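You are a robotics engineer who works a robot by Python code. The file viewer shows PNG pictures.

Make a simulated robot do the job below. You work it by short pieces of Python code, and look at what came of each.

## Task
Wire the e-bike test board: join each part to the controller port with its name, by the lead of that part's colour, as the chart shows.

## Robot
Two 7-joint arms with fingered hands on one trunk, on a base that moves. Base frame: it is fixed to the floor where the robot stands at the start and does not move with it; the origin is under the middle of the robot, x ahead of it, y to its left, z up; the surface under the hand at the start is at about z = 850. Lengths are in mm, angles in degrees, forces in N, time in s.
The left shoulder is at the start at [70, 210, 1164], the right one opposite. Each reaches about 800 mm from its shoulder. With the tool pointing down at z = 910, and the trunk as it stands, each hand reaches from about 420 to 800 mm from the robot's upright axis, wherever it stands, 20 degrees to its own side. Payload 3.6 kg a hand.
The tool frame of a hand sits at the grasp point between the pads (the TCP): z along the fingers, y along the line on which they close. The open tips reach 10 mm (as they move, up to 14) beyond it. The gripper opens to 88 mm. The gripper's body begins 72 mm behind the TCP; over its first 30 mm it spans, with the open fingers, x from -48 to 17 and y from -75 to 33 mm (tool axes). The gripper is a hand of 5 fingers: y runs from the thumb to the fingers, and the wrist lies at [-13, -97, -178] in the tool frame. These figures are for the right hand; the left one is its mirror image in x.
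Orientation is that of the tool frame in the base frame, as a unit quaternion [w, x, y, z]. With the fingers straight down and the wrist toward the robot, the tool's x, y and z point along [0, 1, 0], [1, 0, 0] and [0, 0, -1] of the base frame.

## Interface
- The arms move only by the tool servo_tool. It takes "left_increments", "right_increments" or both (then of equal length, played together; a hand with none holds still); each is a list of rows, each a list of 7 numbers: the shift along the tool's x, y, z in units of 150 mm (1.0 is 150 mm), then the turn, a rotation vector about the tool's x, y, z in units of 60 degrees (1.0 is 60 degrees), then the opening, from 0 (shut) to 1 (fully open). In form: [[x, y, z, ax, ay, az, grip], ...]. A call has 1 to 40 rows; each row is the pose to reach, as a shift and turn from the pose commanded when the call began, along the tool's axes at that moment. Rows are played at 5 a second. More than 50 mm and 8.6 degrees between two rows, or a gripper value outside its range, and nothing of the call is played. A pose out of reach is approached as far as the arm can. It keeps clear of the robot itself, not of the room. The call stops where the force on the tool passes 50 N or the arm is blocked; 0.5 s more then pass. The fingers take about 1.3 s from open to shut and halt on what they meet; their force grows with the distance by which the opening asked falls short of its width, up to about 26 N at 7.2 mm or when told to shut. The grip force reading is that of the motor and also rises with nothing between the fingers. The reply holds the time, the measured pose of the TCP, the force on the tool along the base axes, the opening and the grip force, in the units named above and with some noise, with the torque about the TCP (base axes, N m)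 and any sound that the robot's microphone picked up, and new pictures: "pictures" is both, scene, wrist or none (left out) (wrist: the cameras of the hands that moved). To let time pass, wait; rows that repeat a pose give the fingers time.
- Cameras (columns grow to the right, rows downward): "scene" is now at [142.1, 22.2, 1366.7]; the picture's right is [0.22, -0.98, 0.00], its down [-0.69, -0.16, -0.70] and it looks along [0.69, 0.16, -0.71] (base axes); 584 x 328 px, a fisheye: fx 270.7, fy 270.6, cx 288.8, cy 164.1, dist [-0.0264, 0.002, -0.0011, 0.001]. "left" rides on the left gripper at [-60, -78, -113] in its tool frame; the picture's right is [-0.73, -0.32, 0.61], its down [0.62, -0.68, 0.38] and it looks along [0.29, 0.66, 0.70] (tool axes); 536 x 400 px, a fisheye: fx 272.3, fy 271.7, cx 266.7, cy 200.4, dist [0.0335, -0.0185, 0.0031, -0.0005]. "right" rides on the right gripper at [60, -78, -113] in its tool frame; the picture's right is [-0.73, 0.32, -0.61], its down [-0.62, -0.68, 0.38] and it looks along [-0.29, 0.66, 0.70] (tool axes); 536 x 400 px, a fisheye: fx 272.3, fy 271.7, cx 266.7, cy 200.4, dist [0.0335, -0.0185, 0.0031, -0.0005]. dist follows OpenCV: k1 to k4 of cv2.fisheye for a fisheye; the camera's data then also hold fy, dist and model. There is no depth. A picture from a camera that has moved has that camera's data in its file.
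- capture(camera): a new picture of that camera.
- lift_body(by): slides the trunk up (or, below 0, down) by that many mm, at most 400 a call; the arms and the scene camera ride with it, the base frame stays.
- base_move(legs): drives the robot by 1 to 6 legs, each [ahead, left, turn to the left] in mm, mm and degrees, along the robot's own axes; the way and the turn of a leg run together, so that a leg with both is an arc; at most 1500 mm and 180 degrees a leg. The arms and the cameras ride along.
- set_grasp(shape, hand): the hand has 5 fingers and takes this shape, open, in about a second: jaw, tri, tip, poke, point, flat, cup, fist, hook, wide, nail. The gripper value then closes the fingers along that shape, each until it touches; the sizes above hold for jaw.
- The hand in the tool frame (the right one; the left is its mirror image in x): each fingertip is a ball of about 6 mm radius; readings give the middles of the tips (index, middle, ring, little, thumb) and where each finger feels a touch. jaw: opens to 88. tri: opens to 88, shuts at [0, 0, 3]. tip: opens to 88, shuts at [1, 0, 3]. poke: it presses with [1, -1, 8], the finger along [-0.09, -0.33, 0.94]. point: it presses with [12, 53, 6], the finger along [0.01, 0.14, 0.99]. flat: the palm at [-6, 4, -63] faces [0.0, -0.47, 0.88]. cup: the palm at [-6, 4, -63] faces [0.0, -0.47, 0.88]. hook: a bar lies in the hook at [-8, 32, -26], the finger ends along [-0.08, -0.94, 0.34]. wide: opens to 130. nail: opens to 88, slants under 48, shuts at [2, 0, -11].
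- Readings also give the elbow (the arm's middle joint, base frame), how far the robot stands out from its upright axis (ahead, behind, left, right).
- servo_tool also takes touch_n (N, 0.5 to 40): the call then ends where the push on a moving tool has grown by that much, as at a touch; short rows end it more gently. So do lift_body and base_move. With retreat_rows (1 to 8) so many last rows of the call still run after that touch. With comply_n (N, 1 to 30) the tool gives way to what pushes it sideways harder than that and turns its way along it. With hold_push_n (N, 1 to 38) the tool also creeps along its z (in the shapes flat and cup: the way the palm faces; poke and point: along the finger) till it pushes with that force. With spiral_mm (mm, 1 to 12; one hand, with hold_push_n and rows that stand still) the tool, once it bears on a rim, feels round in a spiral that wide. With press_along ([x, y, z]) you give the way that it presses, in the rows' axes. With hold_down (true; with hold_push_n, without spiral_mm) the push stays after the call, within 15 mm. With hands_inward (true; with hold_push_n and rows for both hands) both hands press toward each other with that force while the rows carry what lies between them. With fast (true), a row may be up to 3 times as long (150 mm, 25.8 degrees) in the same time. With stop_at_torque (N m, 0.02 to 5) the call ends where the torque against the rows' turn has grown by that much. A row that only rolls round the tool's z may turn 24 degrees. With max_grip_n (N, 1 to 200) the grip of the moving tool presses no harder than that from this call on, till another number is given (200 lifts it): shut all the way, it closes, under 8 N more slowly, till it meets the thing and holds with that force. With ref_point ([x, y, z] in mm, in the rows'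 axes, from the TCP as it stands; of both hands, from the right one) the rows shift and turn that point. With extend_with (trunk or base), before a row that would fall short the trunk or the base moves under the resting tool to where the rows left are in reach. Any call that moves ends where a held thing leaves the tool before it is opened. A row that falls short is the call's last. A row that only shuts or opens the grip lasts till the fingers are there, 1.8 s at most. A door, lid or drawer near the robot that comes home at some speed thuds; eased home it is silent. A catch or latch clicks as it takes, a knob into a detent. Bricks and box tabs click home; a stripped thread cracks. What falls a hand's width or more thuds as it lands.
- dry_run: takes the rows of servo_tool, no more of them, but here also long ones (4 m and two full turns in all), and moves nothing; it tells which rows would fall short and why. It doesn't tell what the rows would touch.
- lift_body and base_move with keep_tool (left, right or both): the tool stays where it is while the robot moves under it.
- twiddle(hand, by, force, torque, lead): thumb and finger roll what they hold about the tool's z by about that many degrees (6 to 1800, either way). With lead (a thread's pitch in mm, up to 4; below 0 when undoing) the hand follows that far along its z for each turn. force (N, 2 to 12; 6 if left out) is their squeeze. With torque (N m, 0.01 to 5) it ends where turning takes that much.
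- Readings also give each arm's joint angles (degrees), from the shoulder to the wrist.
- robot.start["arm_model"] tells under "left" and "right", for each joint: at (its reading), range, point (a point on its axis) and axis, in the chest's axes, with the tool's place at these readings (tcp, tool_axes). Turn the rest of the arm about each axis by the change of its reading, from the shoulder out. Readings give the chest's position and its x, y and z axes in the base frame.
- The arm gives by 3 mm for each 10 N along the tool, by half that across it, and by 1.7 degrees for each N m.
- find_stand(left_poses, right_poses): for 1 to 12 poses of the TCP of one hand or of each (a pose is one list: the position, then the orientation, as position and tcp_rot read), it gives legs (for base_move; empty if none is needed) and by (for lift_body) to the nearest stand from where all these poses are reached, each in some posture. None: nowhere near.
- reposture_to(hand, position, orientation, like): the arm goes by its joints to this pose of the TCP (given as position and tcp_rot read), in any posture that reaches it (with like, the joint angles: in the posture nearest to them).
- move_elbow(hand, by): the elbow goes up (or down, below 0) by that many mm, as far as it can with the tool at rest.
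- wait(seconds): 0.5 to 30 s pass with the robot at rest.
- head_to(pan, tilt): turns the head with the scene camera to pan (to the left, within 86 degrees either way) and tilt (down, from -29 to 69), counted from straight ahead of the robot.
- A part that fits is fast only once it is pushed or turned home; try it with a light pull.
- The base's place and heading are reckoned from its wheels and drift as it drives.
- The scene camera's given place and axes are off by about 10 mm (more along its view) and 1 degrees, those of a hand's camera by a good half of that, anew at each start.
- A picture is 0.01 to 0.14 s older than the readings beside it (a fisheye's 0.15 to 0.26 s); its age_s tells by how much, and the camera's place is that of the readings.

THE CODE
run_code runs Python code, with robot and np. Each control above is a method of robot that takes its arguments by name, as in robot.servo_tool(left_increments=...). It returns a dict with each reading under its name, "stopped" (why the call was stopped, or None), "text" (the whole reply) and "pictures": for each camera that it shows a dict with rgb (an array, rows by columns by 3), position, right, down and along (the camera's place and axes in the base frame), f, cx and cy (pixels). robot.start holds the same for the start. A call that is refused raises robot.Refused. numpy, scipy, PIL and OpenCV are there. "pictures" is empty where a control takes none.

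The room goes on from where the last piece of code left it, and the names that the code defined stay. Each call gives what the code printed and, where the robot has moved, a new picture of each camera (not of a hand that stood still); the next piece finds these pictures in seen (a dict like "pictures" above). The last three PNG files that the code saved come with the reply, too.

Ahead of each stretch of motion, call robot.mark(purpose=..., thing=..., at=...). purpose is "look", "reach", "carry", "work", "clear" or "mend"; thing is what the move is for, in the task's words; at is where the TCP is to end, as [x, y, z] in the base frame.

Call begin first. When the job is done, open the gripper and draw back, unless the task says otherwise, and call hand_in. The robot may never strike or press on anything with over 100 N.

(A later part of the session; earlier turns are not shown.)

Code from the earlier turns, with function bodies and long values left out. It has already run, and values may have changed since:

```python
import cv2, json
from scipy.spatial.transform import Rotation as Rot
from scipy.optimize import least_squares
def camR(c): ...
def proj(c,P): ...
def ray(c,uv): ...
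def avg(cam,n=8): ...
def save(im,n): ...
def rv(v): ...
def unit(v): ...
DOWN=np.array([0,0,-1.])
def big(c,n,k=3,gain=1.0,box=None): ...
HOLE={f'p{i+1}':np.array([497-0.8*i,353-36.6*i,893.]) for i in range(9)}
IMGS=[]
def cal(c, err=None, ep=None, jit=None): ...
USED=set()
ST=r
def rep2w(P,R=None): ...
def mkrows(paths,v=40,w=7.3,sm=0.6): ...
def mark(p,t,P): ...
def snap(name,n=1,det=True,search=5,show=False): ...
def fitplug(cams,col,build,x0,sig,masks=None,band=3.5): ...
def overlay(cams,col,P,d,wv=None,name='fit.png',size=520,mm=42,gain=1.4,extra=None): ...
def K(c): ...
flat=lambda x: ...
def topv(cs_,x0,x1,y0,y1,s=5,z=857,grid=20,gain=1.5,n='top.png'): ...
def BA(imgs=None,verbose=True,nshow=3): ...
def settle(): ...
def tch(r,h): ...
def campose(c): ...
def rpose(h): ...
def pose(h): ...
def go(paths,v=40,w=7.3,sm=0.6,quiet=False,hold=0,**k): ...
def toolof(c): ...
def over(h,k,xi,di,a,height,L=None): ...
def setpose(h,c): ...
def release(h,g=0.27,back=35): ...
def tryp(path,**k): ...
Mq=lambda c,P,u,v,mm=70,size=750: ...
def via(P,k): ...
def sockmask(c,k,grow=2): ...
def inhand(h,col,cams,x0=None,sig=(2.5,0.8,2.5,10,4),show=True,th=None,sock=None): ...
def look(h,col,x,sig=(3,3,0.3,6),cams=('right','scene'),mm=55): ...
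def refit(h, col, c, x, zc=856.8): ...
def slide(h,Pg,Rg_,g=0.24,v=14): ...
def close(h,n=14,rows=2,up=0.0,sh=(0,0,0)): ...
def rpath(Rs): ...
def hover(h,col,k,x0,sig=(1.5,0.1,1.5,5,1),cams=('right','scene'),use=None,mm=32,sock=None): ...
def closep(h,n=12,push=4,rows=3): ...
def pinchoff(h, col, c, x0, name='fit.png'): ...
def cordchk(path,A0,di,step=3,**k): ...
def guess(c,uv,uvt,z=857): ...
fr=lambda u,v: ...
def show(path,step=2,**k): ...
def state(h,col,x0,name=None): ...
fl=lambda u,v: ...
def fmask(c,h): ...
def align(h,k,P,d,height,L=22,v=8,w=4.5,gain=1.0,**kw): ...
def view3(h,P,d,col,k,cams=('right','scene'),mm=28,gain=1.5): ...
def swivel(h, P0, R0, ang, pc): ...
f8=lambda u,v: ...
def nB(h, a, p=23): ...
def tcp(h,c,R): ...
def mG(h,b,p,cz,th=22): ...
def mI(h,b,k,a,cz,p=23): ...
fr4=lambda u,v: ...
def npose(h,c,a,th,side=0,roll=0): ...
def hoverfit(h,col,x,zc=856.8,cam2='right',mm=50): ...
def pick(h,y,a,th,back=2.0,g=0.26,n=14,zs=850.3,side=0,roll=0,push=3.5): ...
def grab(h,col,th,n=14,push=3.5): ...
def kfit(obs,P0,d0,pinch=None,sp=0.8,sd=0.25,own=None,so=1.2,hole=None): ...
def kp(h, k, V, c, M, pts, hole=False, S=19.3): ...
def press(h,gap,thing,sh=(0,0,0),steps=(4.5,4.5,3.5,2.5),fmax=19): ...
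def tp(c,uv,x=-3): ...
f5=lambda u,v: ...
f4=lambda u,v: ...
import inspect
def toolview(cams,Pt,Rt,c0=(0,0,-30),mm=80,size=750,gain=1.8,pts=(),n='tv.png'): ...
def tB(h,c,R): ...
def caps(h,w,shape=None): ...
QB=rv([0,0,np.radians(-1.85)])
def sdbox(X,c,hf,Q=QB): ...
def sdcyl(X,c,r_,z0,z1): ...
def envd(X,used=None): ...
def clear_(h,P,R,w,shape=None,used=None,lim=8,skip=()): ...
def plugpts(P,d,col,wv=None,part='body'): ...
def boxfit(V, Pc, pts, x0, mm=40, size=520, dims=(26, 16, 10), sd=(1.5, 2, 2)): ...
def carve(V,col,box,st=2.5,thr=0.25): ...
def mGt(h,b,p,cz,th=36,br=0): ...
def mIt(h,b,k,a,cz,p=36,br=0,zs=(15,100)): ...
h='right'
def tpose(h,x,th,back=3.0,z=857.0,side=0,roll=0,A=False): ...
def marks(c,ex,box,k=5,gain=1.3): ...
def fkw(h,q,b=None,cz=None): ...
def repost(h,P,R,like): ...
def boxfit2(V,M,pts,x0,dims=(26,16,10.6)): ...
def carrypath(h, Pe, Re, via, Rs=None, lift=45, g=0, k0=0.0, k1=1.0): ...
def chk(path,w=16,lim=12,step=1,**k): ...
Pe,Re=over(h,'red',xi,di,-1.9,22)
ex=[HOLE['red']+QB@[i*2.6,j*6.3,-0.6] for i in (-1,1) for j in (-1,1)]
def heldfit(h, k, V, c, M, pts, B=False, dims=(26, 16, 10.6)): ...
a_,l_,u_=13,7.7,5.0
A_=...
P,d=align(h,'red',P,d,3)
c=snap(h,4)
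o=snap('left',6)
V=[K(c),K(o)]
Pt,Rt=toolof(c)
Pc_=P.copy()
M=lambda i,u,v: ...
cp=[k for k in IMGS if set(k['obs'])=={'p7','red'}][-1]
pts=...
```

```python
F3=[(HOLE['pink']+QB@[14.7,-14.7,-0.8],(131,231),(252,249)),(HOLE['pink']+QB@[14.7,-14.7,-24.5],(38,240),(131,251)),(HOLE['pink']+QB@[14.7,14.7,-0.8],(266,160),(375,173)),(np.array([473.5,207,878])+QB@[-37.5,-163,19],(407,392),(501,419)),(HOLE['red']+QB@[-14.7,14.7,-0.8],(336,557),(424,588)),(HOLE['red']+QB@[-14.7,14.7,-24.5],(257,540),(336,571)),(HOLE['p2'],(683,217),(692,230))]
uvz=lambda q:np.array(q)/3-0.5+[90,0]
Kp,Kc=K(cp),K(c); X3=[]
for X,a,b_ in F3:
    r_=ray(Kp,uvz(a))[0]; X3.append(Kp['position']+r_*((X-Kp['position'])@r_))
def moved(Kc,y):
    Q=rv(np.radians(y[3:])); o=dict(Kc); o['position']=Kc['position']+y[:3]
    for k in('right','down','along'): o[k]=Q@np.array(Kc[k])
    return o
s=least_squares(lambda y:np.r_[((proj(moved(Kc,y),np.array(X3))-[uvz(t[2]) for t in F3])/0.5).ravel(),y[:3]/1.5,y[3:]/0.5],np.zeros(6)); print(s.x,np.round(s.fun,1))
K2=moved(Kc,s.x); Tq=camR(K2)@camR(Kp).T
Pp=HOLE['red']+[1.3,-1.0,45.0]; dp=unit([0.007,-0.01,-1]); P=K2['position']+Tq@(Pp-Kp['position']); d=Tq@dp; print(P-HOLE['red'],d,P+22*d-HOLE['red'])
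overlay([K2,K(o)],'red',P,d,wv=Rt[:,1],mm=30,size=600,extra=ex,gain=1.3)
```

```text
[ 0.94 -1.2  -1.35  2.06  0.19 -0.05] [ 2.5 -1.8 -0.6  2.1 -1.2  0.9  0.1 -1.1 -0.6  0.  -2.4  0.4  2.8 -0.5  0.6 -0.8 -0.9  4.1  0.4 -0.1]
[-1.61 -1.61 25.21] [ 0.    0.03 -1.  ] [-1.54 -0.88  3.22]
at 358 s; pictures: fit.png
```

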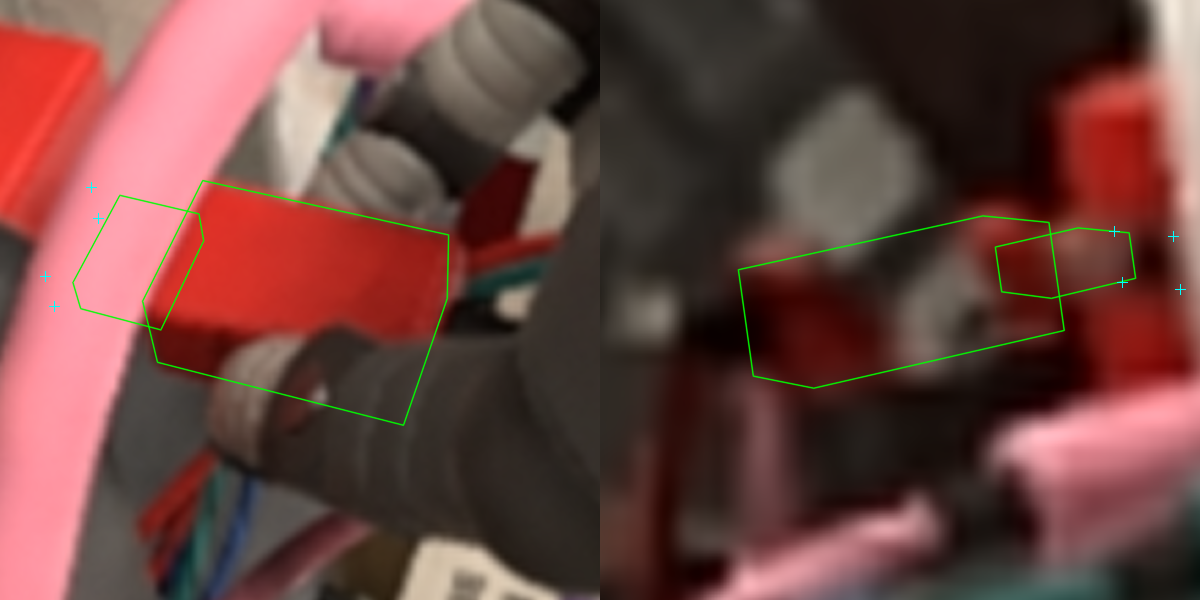

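```python
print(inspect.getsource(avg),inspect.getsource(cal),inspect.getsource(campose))
rvd=lambda A,B:np.round(np.degrees(Rot.from_matrix(A@B.T).as_rotvec()),2)
print('cur vs prev',rvd(camR(Kc),camR(Kp)),'cur vs cmd',rvd(toolof(c)[1],pose(h)[1]),'reading vs cmd',rvd(rep2w(*rpose(h))[1],pose(h)[1]))
for i in range(3):
    c2=snap(h,1,det=False); print(toolof(c2)[0],rvd(toolof(c2)[1],pose(h)[1]))
print(Kp['position'],Kc['position'])
```

```text
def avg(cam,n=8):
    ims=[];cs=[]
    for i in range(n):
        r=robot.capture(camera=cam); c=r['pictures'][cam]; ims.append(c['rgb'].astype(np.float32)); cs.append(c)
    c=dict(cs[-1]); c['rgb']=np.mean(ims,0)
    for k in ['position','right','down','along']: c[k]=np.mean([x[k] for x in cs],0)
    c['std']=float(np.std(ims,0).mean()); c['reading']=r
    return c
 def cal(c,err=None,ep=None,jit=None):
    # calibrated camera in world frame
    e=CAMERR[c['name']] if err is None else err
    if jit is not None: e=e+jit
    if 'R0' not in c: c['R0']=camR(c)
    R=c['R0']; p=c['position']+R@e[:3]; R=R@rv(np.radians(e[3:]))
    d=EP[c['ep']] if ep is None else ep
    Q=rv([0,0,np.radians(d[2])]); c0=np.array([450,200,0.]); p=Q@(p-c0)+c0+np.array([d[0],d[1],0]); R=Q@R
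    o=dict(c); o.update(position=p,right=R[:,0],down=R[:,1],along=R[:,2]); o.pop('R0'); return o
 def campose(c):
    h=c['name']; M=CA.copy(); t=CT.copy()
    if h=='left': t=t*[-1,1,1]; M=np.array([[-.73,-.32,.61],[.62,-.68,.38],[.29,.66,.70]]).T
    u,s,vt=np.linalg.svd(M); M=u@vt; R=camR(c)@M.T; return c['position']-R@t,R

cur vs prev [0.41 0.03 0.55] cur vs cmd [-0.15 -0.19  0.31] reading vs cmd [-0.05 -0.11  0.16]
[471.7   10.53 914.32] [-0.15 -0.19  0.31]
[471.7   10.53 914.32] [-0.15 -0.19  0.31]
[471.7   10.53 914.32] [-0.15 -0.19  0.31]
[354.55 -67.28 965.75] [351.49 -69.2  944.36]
at 358 s; pictures: none, as the robot has not moved
```

```python
g0,g1=[cv2.cvtColor(np.clip(v['rgb'],0,255).astype(np.uint8),cv2.COLOR_RGB2GRAY) for v in (cp,c)]
m=np.zeros_like(g0); m[0:115,375:455]=255; m[95:150,455:536]=255
p0=cv2.goodFeaturesToTrack(g0,40,0.05,4,mask=m); p1,st,er=cv2.calcOpticalFlowPyrLK(g0,g1,p0,None,winSize=(15,15),maxLevel=2)
k=(st.ravel()==1)&(er.ravel()<15); p0,p1=p0.reshape(-1,2)[k],p1.reshape(-1,2)[k]
pred=proj(Kc,Kp['position']+ray(Kp,p0)*3000); print(len(p0),np.round(np.median(p1-pred,0),2),np.round((p1-pred).std(0),2))
big(cp,'a.png',k=2.4); big(c,'b.png',k=2.4)
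```

```text
26 [-0.76 -0.68] [3.93 2.3 ]
at 358 s; pictures: a.png, b.png
```

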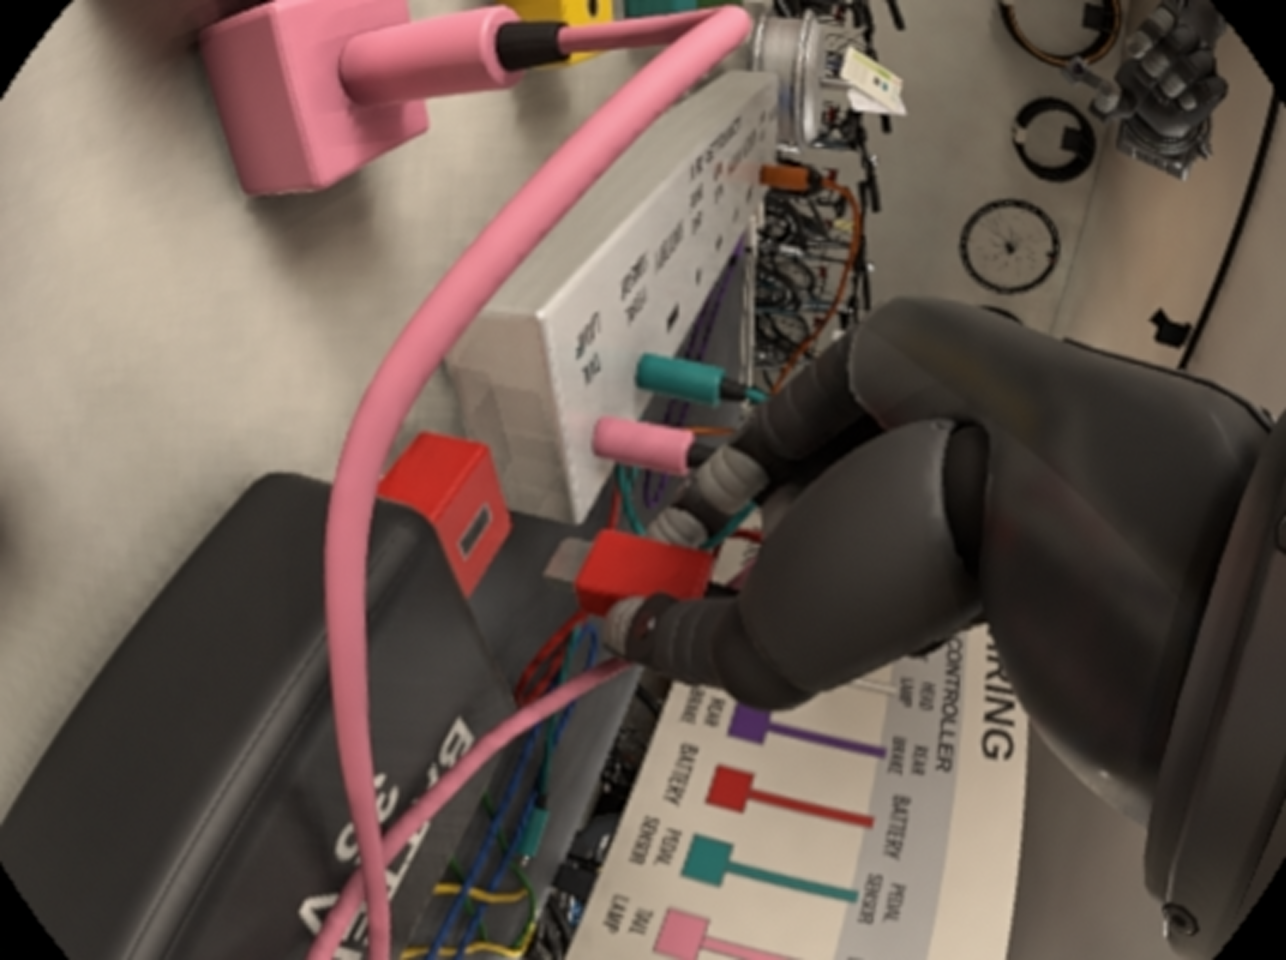

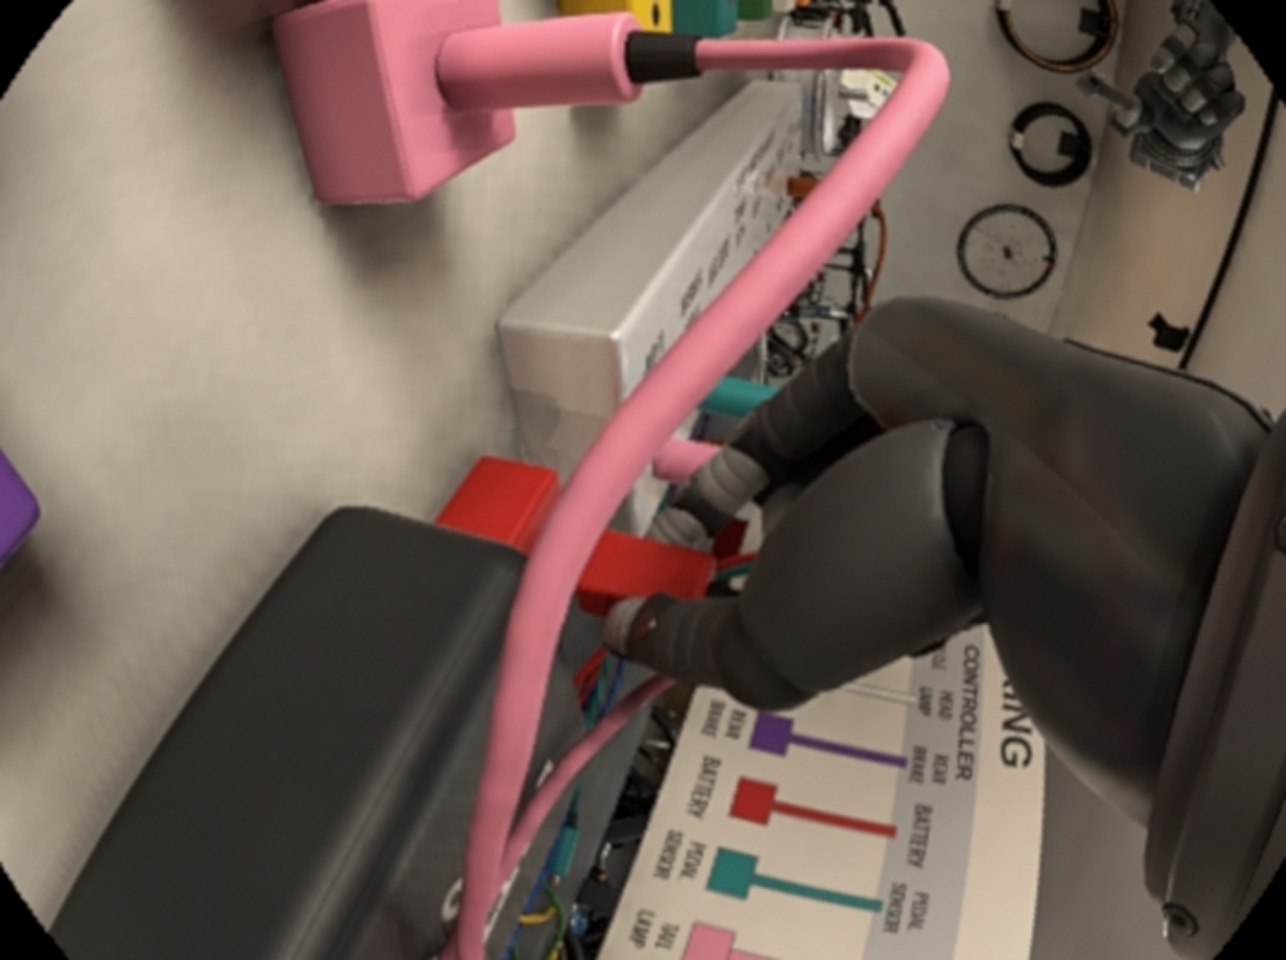

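```python
s=least_squares(lambda y:np.r_[((proj(moved(Kc,y),np.array(X3[:6]))-[uvz(t[2]) for t in F3[:6]])/0.5).ravel(),y[:3]/2,y[3:]/0.15],np.zeros(6)); print(s.x,np.round(s.fun,1))
K2=moved(Kc,s.x); Tq=camR(K2)@camR(Kp).T
P=K2['position']+Tq@(Pp-Kp['position']); d=Tq@dp; print(P-HOLE['red'],d,P+22*d-HOLE['red'])
```

```text
[ 0.74  0.9   1.81  0.07  0.07 -0.06] [-0.3 -1.2 -0.1  0.7  0.5  1.2  1.8  0.4 -0.7  0.2 -1.3 -1.2  0.4  0.5  0.9  0.4  0.5 -0.4]
[-1.75 -0.68 25.85] [ 0.01 -0.   -1.  ] [-1.63 -0.72  3.85]
at 358 s; pictures: none, as the robot has not moved
```

```python
def press(h,gap,thing,sh=(0,0,0),steps=(4.5,4.5,3.5,2.5),fmax=19):
    P0,R0=pose(h); mark('work',thing,P0+[0,0,-gap-10]); lat=np.array(sh,float); snapd=False
    for i,s in enumerate(steps):
        P0,R0=pose(h); dz=s+(gap if i==0 else 0); wp=[(P0+lat+[0,0,-dz],R0,0)]
        if i==0 and np.linalg.norm(lat)>0.3: wp=[(P0+lat+[0,0,-max(0.3,gap-2.5)],R0,0)]+wp
        r=go({h:wp},v=2.2 if i==0 else 1.5,sm=0.3,hold=1,quiet=True,touch_n=(9 if i==0 else max(4,fmax-F[2])))
        F=np.array(r[h+'_force']); snapd='snap' in r['text'] or 'click' in r['text']
        print('  step',i,np.round(rep2w(*rpose(h))[0],1),'F',F,'gf',r[h+'_grasp_force'],'w',r[h+'_gripper_width'],'SNAP' if snapd else '',(r['stopped'] or '')[:20])
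        if snapd or r['stopped']: break
        lat=np.r_[np.clip(F[:2]*0.35,-0.8,0.8),0]
    return snapd
press(h,4,'red plug into the battery socket',sh=(1.5,0.7,0))
Pt,Rt=pose(h); V,c,M=view3(h,HOLE['red']+[0,0,13],DOWN,'red','red',cams=('left',),mm=35)
```

```text
step 0 [473.6  13.6 906.8] F [-0.3  1.2  4.9] gf 17.7 w 11.7  
  step 1 [473.5  13.9 904. ] F [ 0.6  0.4 10.1] gf 18.0 w 11.7  
  step 2 [473.3  14.1 901.4] F [ 0.4 -1.1 11.9] gf 18.0 w 11.7  
  step 3 [475.4  13.9 900.2] F [ 0.4 -1.4 12.6] gf 18.0 w 13.5 SNAP 
   w 13.5 gf 17.8 tips [1.2, 10.7, 2.3] [0.5, -14.3, 2.2] touch [[1.7, 8.0, 3.1], None, None, None, [-0.1, -9.9, 1.6]]
holes [0, 8]
at 364 s; pictures: scene, right, fit.png
```

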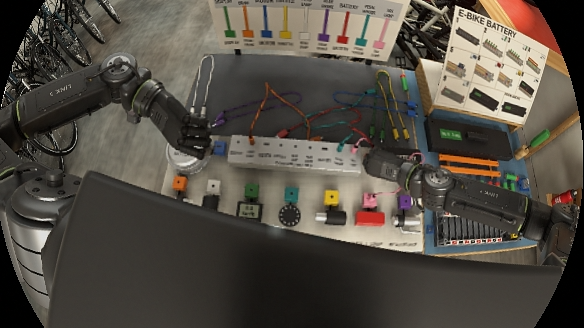

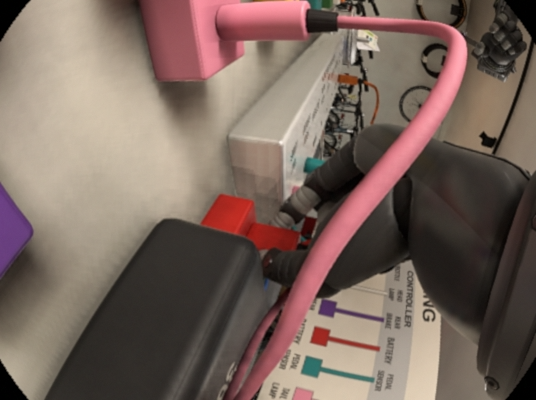

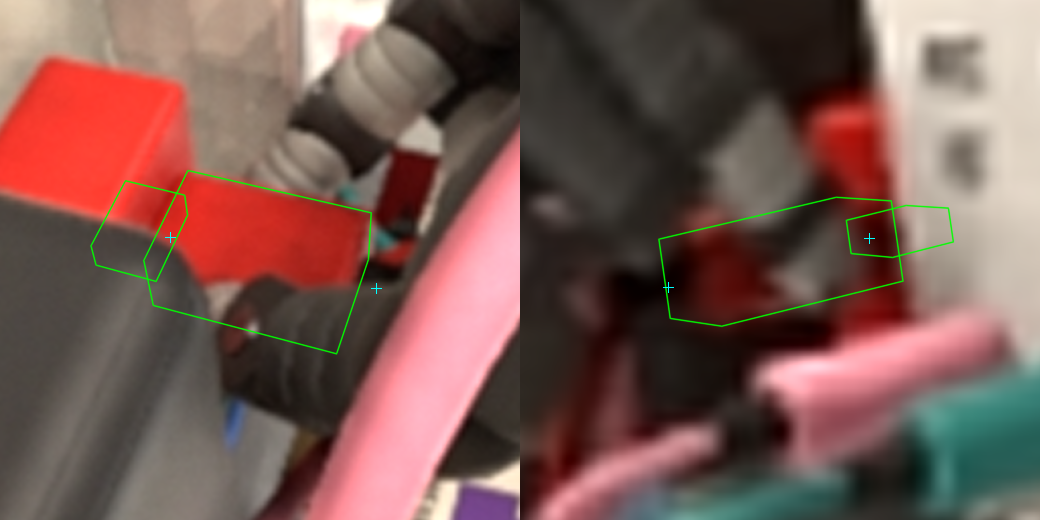

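```python
USED.add('red')
cS=snap('scene',8); cL=snap('left',6); BA(verbose=False)
topv([cS],500,820,-200,420,s=2.4,grid=50,n='top.png',gain=1.6)
topv([cS,cL],510,680,110,280,s=4.5,grid=20,n='b.png',gain=1.7)
```

```text
at 364 s; pictures: top.png, b.png
```

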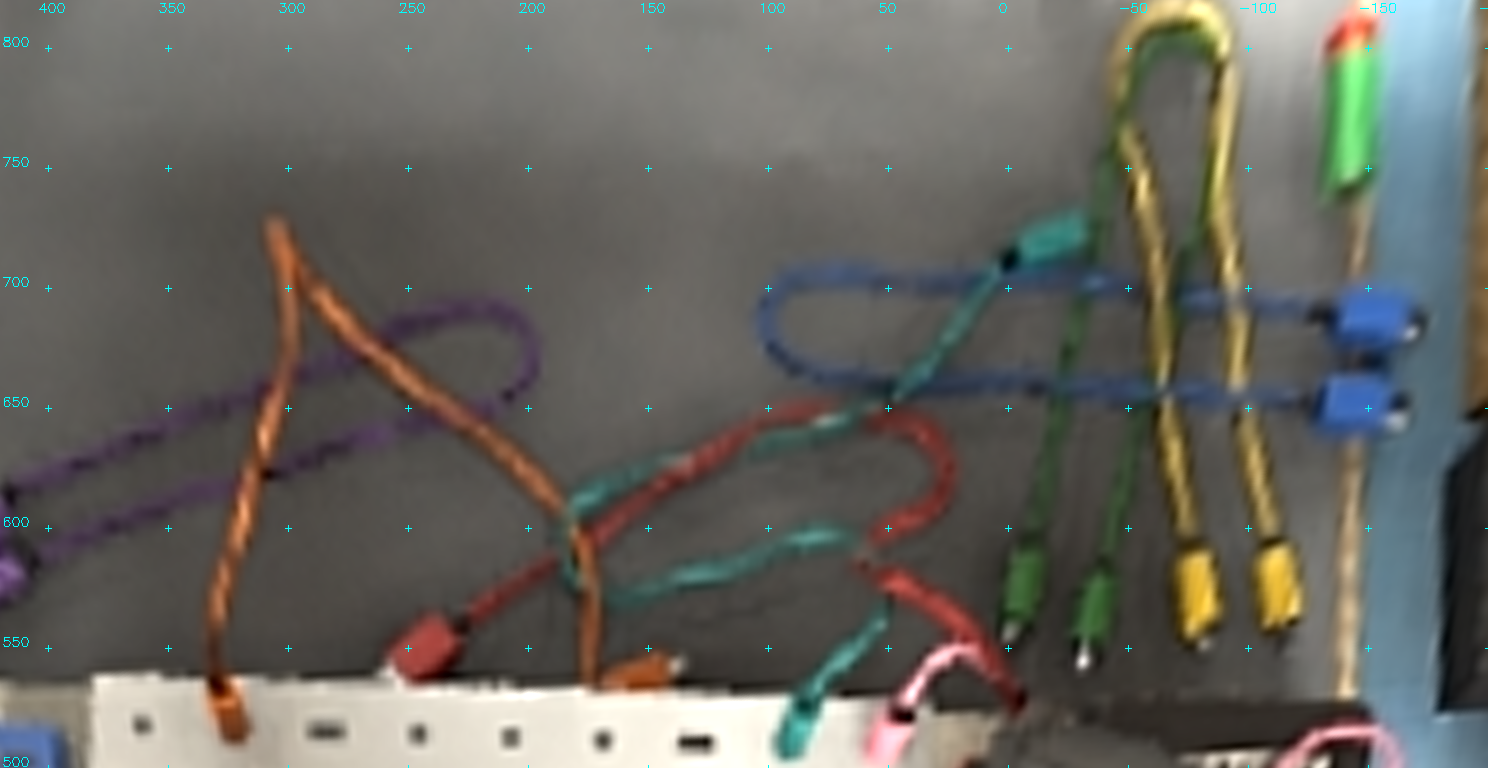

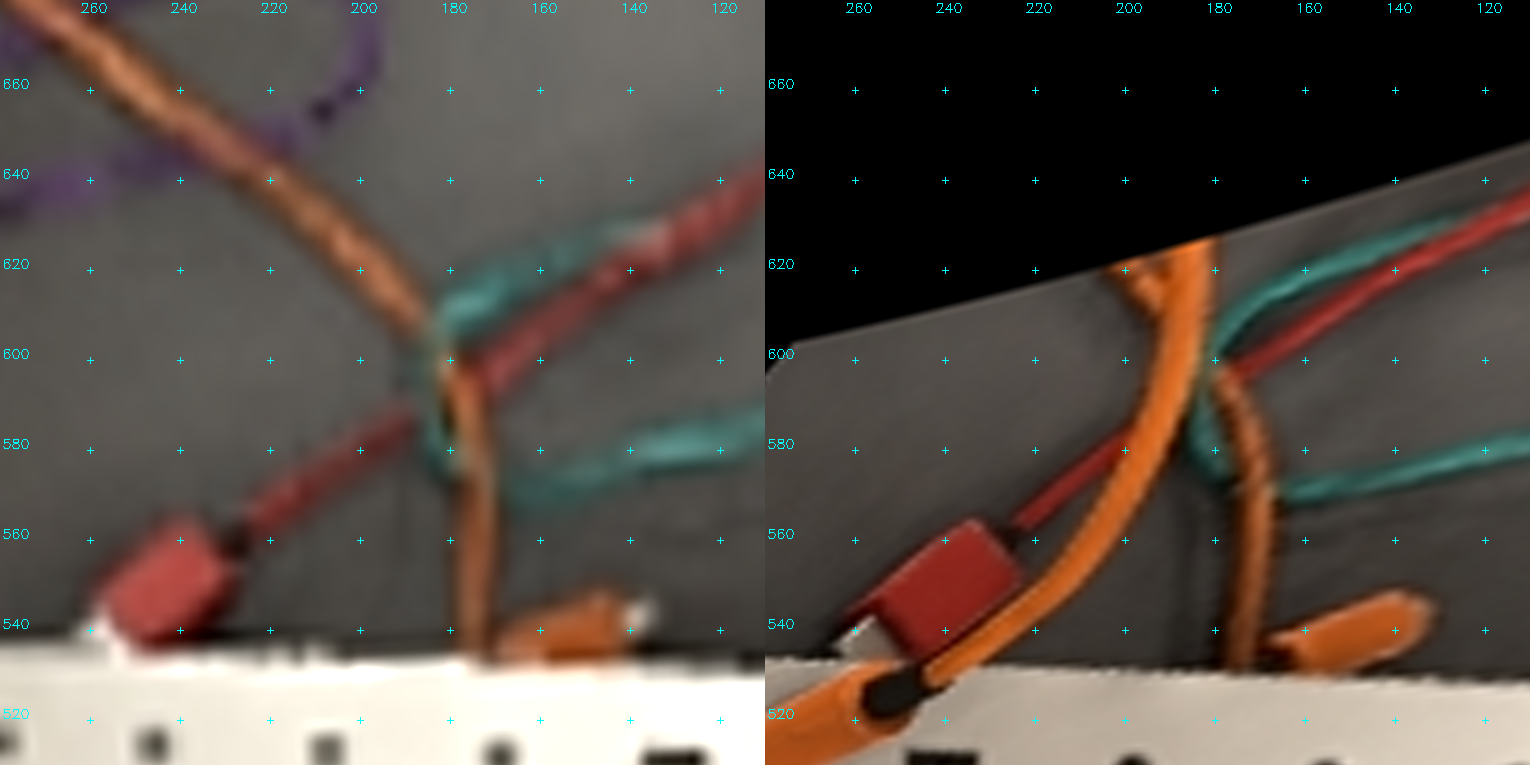

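```python
V=[K(cL),K(cS)]
x1,e=fitplug(V,'red',flat,np.array([548,243,855.6,132.]),(3,3,0.2,6)); print(x1,e)
overlay(V,'red',*flat(x1),mm=35,size=600)
Pg,Rg_=tpose(h,x1,38,3,z=856.8); print(clear_(h,Pg,Rg_,24))
P0,R0=rep2w(*rpose(h)); Pa=P0+[0,0,3.5]-R0[:,2]*28
F,a_=rpath([R0,Rg_]); print(a_)
path=[(Pa,R0,0.24),(Pa+[0,2,45],R0,0.27),(Pa+[12,35,88],F(0.12),0.27),(np.array([500,130,1022]),F(0.5),0.27),(Pg+[-12,-25,140],F(0.88),0.27),(Pg+[0,0,85],Rg_,0.27),(Pg+[0,0,30],Rg_,0.27)]
chk({h:path},w=23,step=2,v=36)
```

```text
[548.63 241.01 857.75 134.34] 0.22688713360160068
[(-0.2, 'mat', 'idx1'), (6.8, 'board', 'th1')]
94.01236173769803
[467  14 908] m 29 chart 999 [(0.7, 'plug_red', 'th1'), (4.6, 'batt', 'th2'), (9.3, 'ctrl', 'idx1')]
[456  19 960] m 19 chart 999 []
[ 469   54 1008] m 14 chart 441 []
[ 483   88 1016] m 20 chart 405 []
[ 497  121 1020] m 27 chart 368 []
[ 513  156 1015] m 38 chart 328 []
[ 529  190 1005] m 48 chart 289 []
[545 223 976] m 41 chart 254 []
[552 238 910] m 33 chart 236 []
[552 238 889] m 30 chart 234 []
20 rows every row is in reach
at 364 s; pictures: scene, fit.png
```

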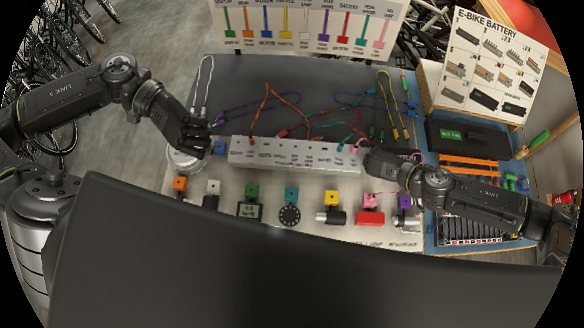

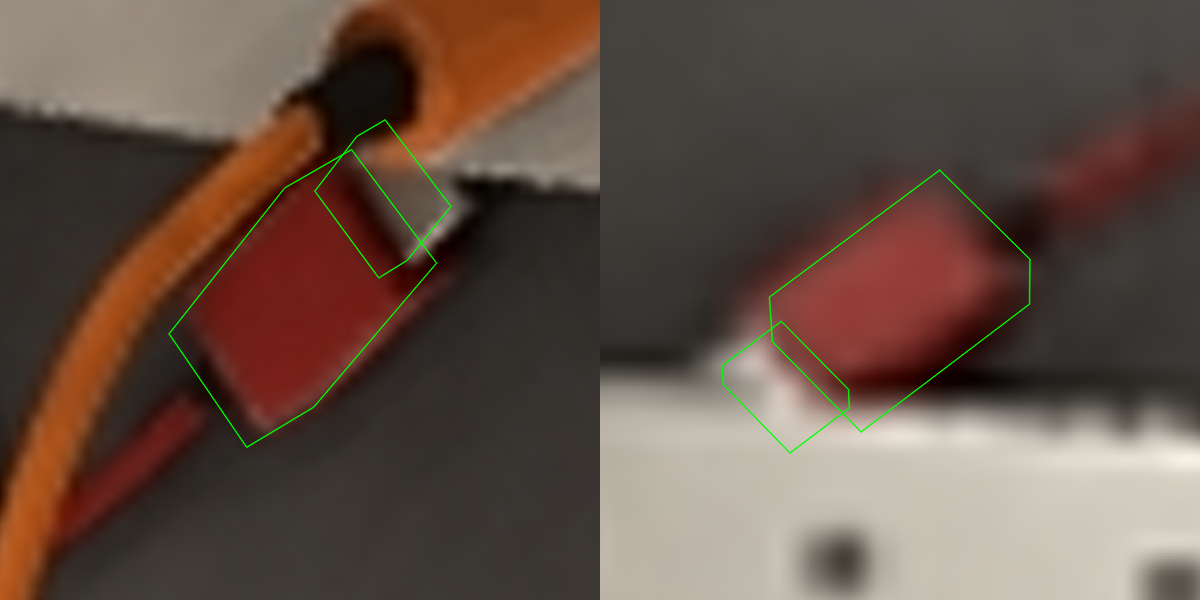

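```python
r=release(h,g=0.22,back=28)
x1=np.array([549,242,855.6,131.]); Pg,Rg_=tpose(h,x1,38,3,z=856.8)
P0,R0=pose(h); Pa=P0-R0[:,2]*26; F,a_=rpath([R0,Rg_])
path=[(Pa,R0,0.23),(Pa+[0,2,45],R0,0.27),(Pa+[14,35,86],F(0.14),0.27),(np.array([500,130,1020]),F(0.5),0.27),(Pg+[-12,-25,140],F(0.88),0.27),(Pg+[0,0,85],Rg_,0.27),(Pg+[0,0,22],Rg_,0.27)]
mark('reach','red lead, second plug',Pg)
r=go({h:path},v=34)
y,c,o=hoverfit(h,'red',x1,zc=855.6,cam2='left',mm=45)
```

```text
w 17.9 gf 0.0 tips [-0.2, 12.9, 2.5] [-0.8, -14.9, 2.9] touch [None, None, None, None, [3.1, -28.3, -11.7]]
   F [1.5, 2.8, 2.4] None
t 370.0 stopped: None | base [73.5, 200.3, -10.6] chest z 1317.7
  >> right joints allow a turn about the tool's z of [20.0, -30.0]
  right [553.02 238.58 881.2 ] F [-1.0, 0.0, -0.3] w 23.7 gf 0.1 q [  78   -2 -142   59   33   26  106]
fit [547.13 245.13 855.65 130.02] e 0.34 -> [546.58 245.75 855.6  130.02] was [549.  242.  855.6 131. ] dP [-0.78  0.88 -0.07]
at 370 s; pictures: scene, right, fit.png
```

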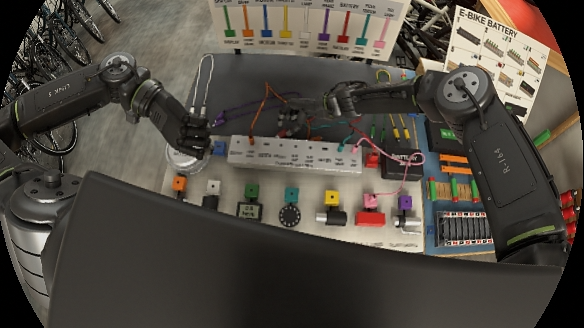

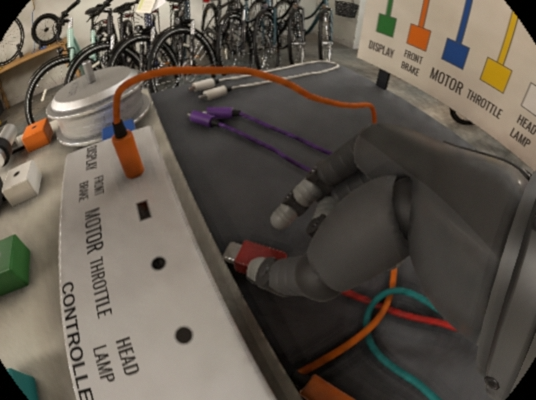

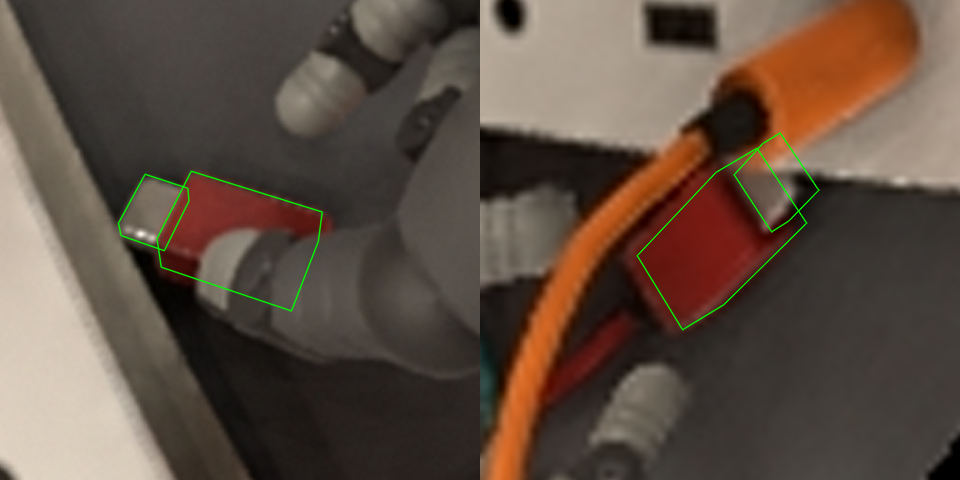

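```python
x1=np.array([546.9,245.0,855.6,130.]); Pg,Rg_=tpose(h,x1,38,3,z=856.6); mark('reach','red lead, second plug',Pg)
path={h:[(Pg+[0,0,11],Rg_,0.27),(Pg+[0,0,4],Rg_,0.27),(Pg-[0,0,0.3],Rg_,0.27)]}
if tryp(path,v=5,sm=0.3):
    r=go(path,v=5,sm=0.3,touch_n=2.5,quiet=True); print(r['stopped'],pose(h)[0],Pg,r[h+'_force'],r.get(h+'_touch'))
    if not r.get(h+'_touch') or all(t is None or t[2]>4 for t in r[h+'_touch']):
        r=close(h,n=18,rows=2); r=settle(); tch(r,h)
    c=snap(h,2,det=False); o=snap('left',3); Pt,Rt=toolof(c)
    xi,di,B,e=inhand(h,'red',[c],x0=[2,-0.7,4.5,38,0],sig=(2,0.02,2,5,3),show=False); print(xi,e)
    overlay([K(c),K(o)],'red',*B,mm=35,size=600)
```

```text
6 rows every row is in reach
t 372.8 stopped: stopped in row 6 (right hand): the force on the tool changed by as much as was asked; the commanded pose now lies on the row's line, as far along as the tool got | base [73.5, 200.3, -10.6] chest z 1319.4
  >> right_touch [None, None, None, None, [-3.8, -20.8, 9.4]]
  >> right joints allow a turn about the tool's z of [20.0, -20.0]
  >> stopped in row 6 (right hand) the force on the tool changed by as much as was asked; the commanded pose now lies on the row's line, as far along as the tool got
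  right [549.47 241.39 860.4 ] F [1.5, 0.0, 2.1] w 22.2 gf 0.1 q [  72    0 -134   56   18   23  113]
stopped in row 6 (right hand): the force on the tool changed by as much as was asked; the commanded pose now lies on the row's line, as far along as the tool got [549.47 241.39 860.4 ] [550.4  241.61 858.96] [1.5, 0.0, 2.1] [None, None, None, None, [-3.8, -20.8, 9.4]]
   w 14.3 gf 7.6 tips [-0.2, 13.3, 3.2] [1.2, -12.3, 2.7] touch [[0.5, 10.0, 3.1], None, None, None, [0.2, -8.9, 3.1]]
   F [-0.3, 0.1, -0.1] None
   w 14.3 gf 7.9 tips [-0.2, 13.3, 3.2] [1.2, -12.3, 2.7] touch [[-1.0, 9.6, 2.9], None, None, None, [0.1, -8.6, 3.3]]
[ 2.07 -0.69  2.05 42.77  1.73] 0.37482856720192714
at 375 s; pictures: scene, right, fit.png
```

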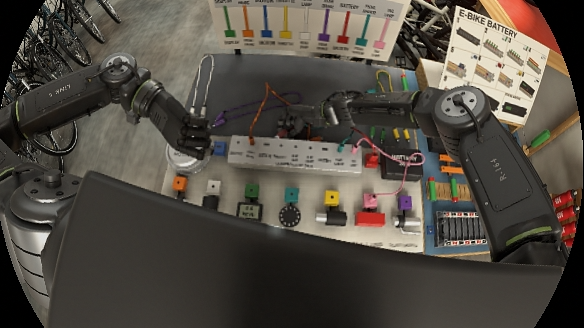

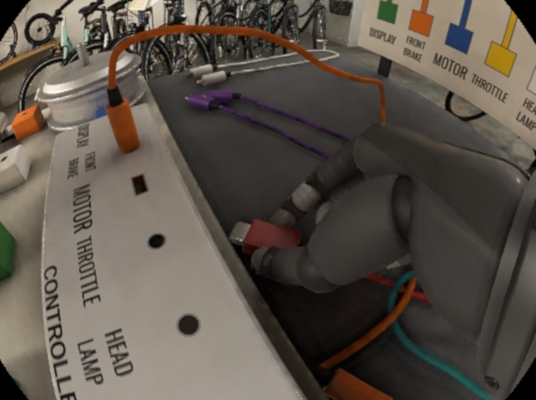

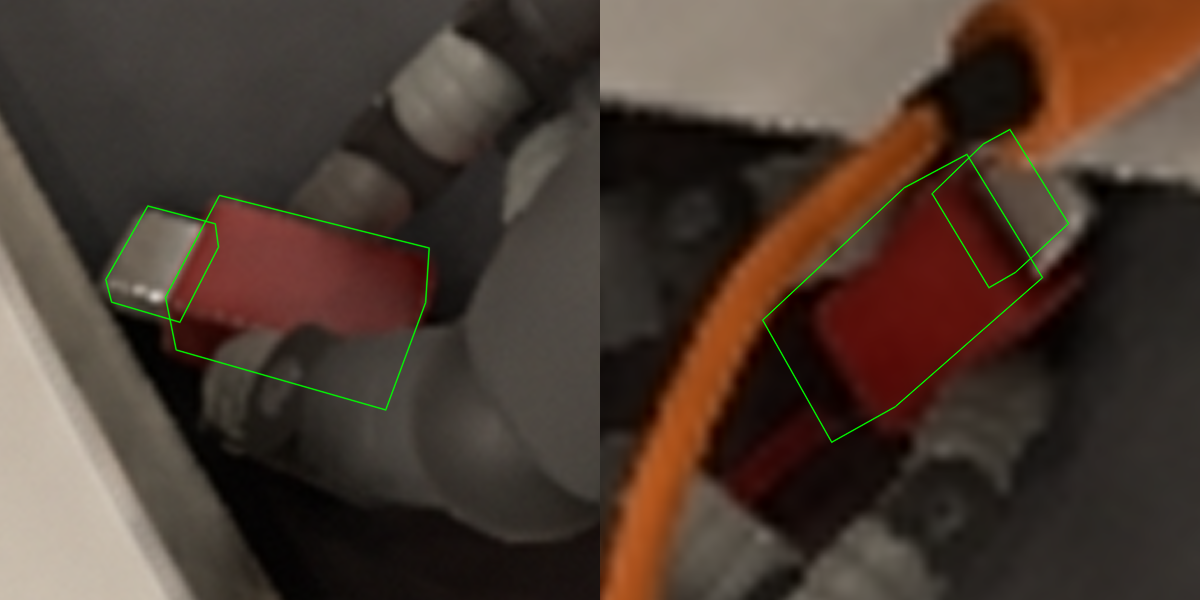

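```python
xi=np.array([2.3,0.5,4.0,40,0]); di=np.array([np.cos(np.radians(40)),0,np.sin(np.radians(40))])
Pe,Re=over(h,'p7',xi,di,-1.85,16); print(Pe)
path,a_=carrypath(h,Pe,Re,[(538,222,945),(512,178,962),(492,142,960)],lift=45,k1=0.9); print(a_)
chk({h:path},v=26,w=6,step=2)
rows,ab=mkrows({h:path},v=26,w=6); print(robot.dry_run(**rows)['text'][:600])
```

```text
[488.43 134.79 939.65]
98.10286566244076
[549 242 875] m 31 chart 249 []
[547 238 912] m 36 chart 258 []
[542 229 931] m 40 chart 281 []
[536 218 946] m 44 chart 308 []
[526 201 953] m 44 chart 339 []
[515 184 960] m 36 chart 372 []
[505 165 961] m 30 chart 403 []
[495 147 959] m 26 chart 431 []
[489 135 941] m 27 chart 445 []
[488 135 940] m 27 chart 445 []
19 rows every row is in reach
every row is in reach
right fingertips at the last pose, as now bent (base frame): [[490.0, 144.0, 937.0], [455.0, 129.0, 975.0], [459.0, 127.0, 990.0], [462.0, 127.0, 1001.0], [488.0, 119.0, 937.0]]
at 375 s; pictures: scene
```

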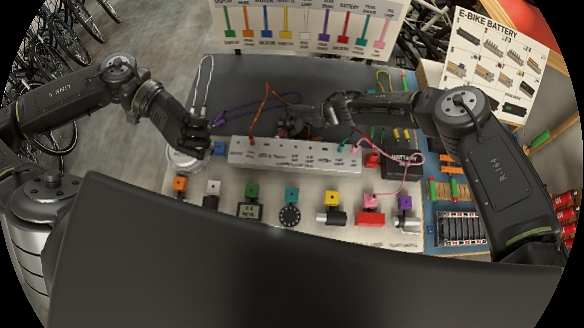

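```python
mark('carry','red plug to the BATTERY port',Pe-[0,0,25])
r=go({h:path},v=26,w=6); settle(); tch(ST,h)
def hview(h,k,cam2,hgt,mm=40,size=780,gain=1.3):
    c=snap(h,4); o=snap(cam2,6); BA(verbose=False); V=[K(c),K(o)]; print(toolof(c)[0],pose(h)[0],list(c['obs']),len(o['obs']))
    Pc=HOLE[k]+[0,0,hgt]; ex=[HOLE[k]+QB@[i*2.6,j*6.3,-0.6] for i in (-1,1) for j in (-1,1)] if k in('p3','p7','red','blue') else [HOLE[k]]
    overlay(V,None,Pc,DOWN,mm=mm,size=size,extra=ex,gain=gain); return V,c,(lambda i,u,v:Mq(V[i],Pc,u-size*i,v,mm,size))
V,c,M=hview(h,'p7','left',22)
```

```text
t 379.7 stopped: None | base [73.5, 200.3, -10.6] chest z 1320.5
  >> right_touch [[0.2, 10.1, 3.1], None, None, None, [0.8, -7.9, 3.0]]
  >> right joints allow a turn about the tool's z of [160.0, -120.0]
  right [488.46 134.68 939.39] F [-0.1, 0.6, 0.1] w 14.2 gf 8.0 q [  76   30 -130  118  -26  -43   42]
   w 14.2 gf 8.3 tips [-0.2, 13.3, 3.2] [0.5, -12.9, 3.1] touch [[0.0, 9.2, 2.4], None, None, None, [-0.2, -8.5, 3.3]]
[488.56 135.7  940.47] [488.57 134.5  939.15] ['p5', 'p6', 'p7'] 8
at 382 s; pictures: scene, right, fit.png
```

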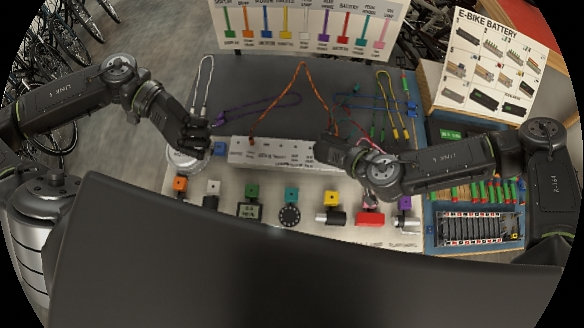

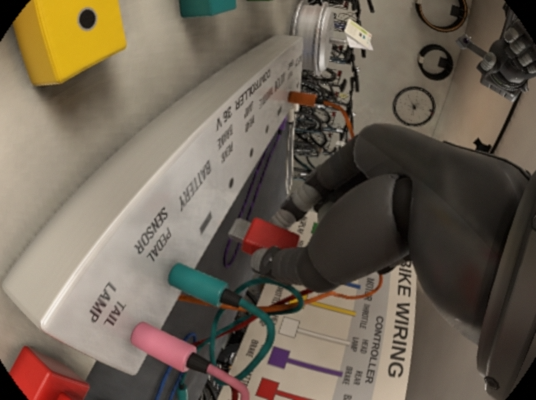

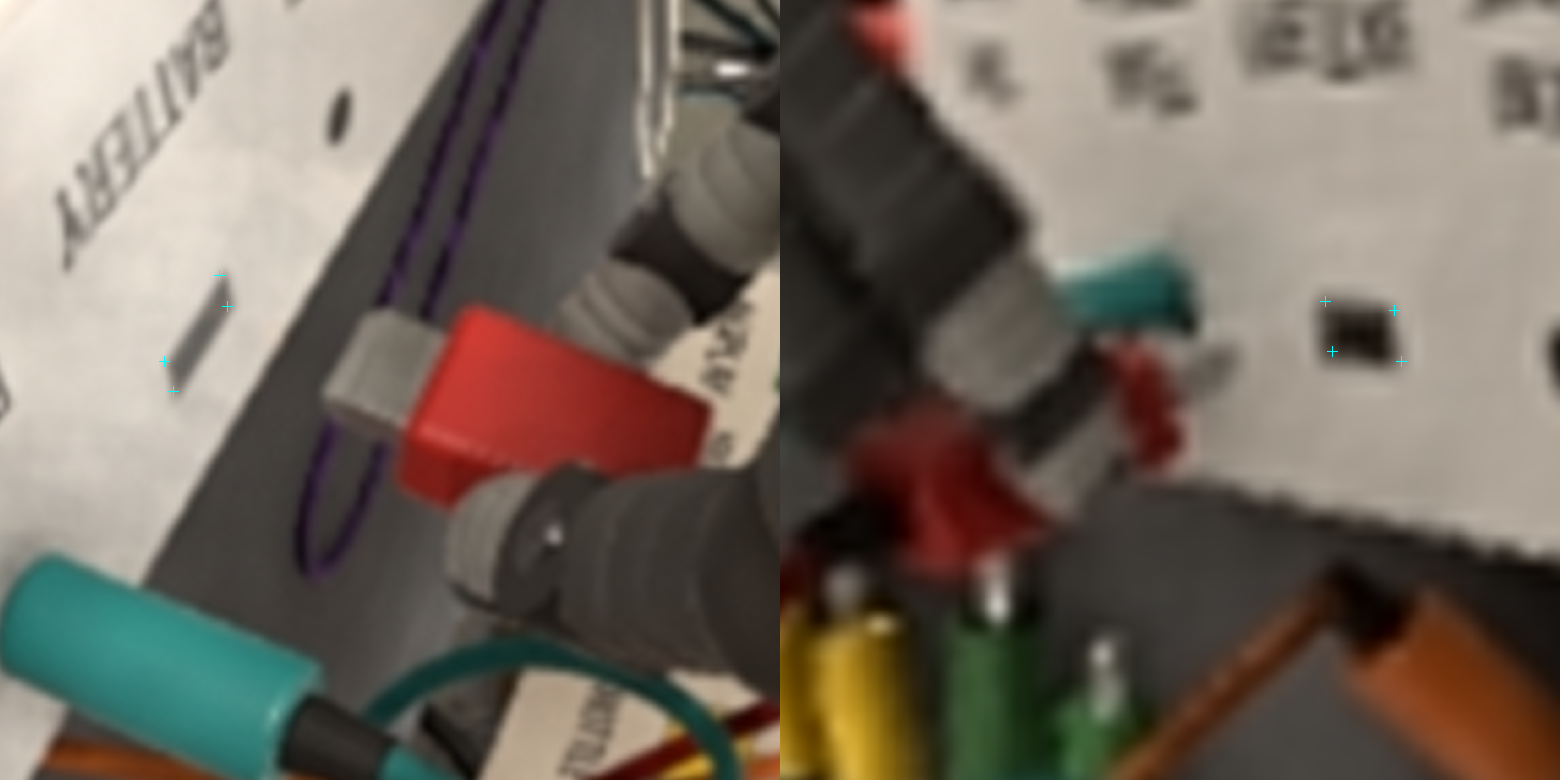

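```python
P,d,yaw,A_=heldfit(h,'p7',V,c,M,[(0,(13,7.7,5),466,301),(0,(13,-7.7,5),407,425),(0,(-13,7.7,5),713,402),(0,(13,-7.7,-5),397,478),(0,(22,5.5,2),372,308),(0,(22,-5.5,2),322,392),(1,(17.5,0,0),1208,368),(1,(-16,0,0),850,510)])
overlay(V,'red',P,d,wv=A_[:,1],mm=30,size=600,gain=1.3)
```

```text
centre [ 0.69  1.11 39.03] dir [-0.13  0.04 -0.99] tip [-2.21  1.92 17.24] yaw off 3.0 res 4.1 cam [ 0.03  0.92 -0.34] pitch 32 side 2 in tool [ 1.62 -0.28  4.19]
at 382 s; pictures: fit.png
```

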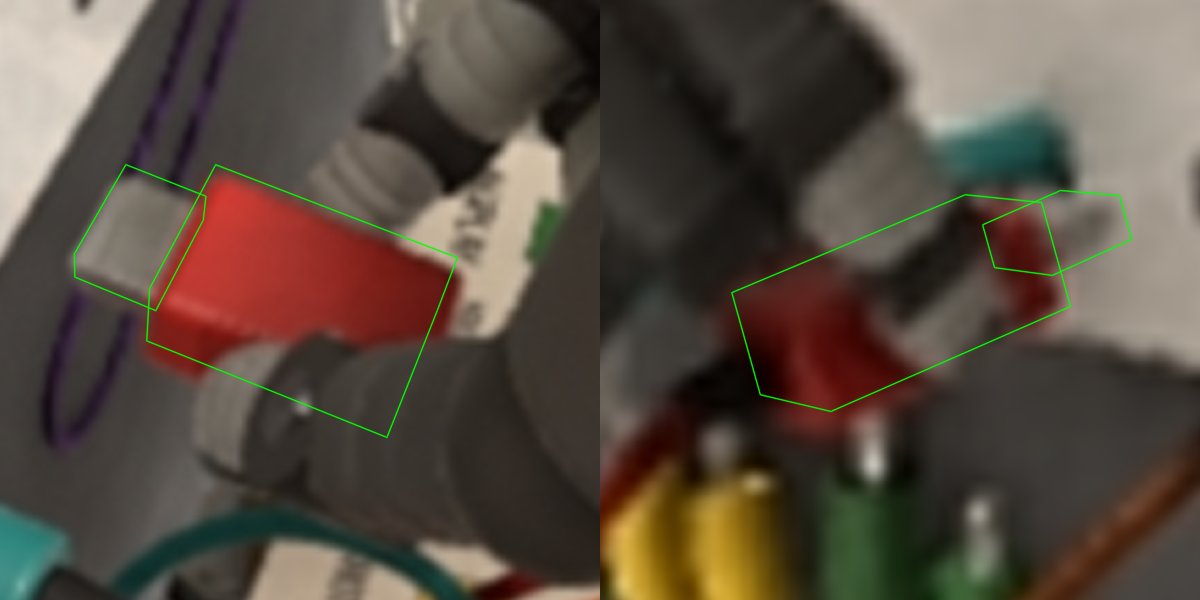

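```python
for t in (5.3,5.8,6.3):
    P,d,yaw,A_=heldfit(h,'p7',V,c,M,[(0,(12.8,7.6,t-.2),466,301),(0,(12.8,-7.6,t-.2),407,425),(0,(-12.8,7.6,t-.2),713,402),(0,(12.8,-7.6,-t+.2),397,478),(0,(22,5.3,2),372,308),(0,(22,-5.3,2),322,392),(1,(17.5,0,0),1208,368),(1,(-16,0,0),850,510),(1,(12.8,7.6,-t),1170,465),(1,(-12.8,7.6,-t),925,572)])
for p in (28,32):
    R=nB(h,-1.85,p); print(p,[clear_(h,tB(h,HOLE['p7']+[0,0,15],R),R,w) for w in (14,21)])
```

```text
centre [ 1.22  0.68 40.03] dir [-0.12  0.05 -0.99] tip [-1.43  1.76 18.22] yaw off 2.3 res 5.6 cam [0.68 0.67 0.69] pitch 33 side 3 in tool [ 1.72 -0.46  4.12]
centre [ 1.11  0.53 40.  ] dir [-0.13  0.06 -0.99] tip [-1.65  1.75 18.2 ] yaw off 3.5 res 5.5 cam [0.31 0.53 0.72] pitch 33 side 3 in tool [ 1.6  -0.46  4.36]
centre [ 1.    0.4  39.97] dir [-0.13  0.06 -0.99] tip [-1.87  1.73 18.2 ] yaw off 4.9 res 5.5 cam [-0.02  0.4   0.76] pitch 32 side 4 in tool [ 1.5  -0.45  4.58]
28 [[(5.1, 'plug_p8', 'th2'), (8.0, 'ctrl', 'th1')], [(3.2, 'plug_p8', 'th2'), (8.0, 'ctrl', 'th1')]]
32 [[(4.7, 'plug_p8', 'th2'), (8.0, 'ctrl', 'th1')], [(2.8, 'plug_p8', 'th2'), (8.0, 'ctrl', 'th1')]]
at 382 s; pictures: none, as the robot has not moved
```

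```python
Pc_=P+4*d; overlay(V,None,Pc_,DOWN,mm=24,size=780,gain=1.4,extra=[P+A_@np.array(s) for s in [(12.8,7.6,5.3),(12.8,-7.6,5.3),(-12.8,7.6,5.3),(12.8,-7.6,-5.3),(22,5.3,2),(22,-5.3,2),(12.8,7.6,-5.3),(-12.8,7.6,-5.3),(-16,0,0)]]); M2=lambda i,u,v:Mq(V[i],Pc_,u-780*i,v,24,780)
```

```text
at 382 s; pictures: fit.png
```

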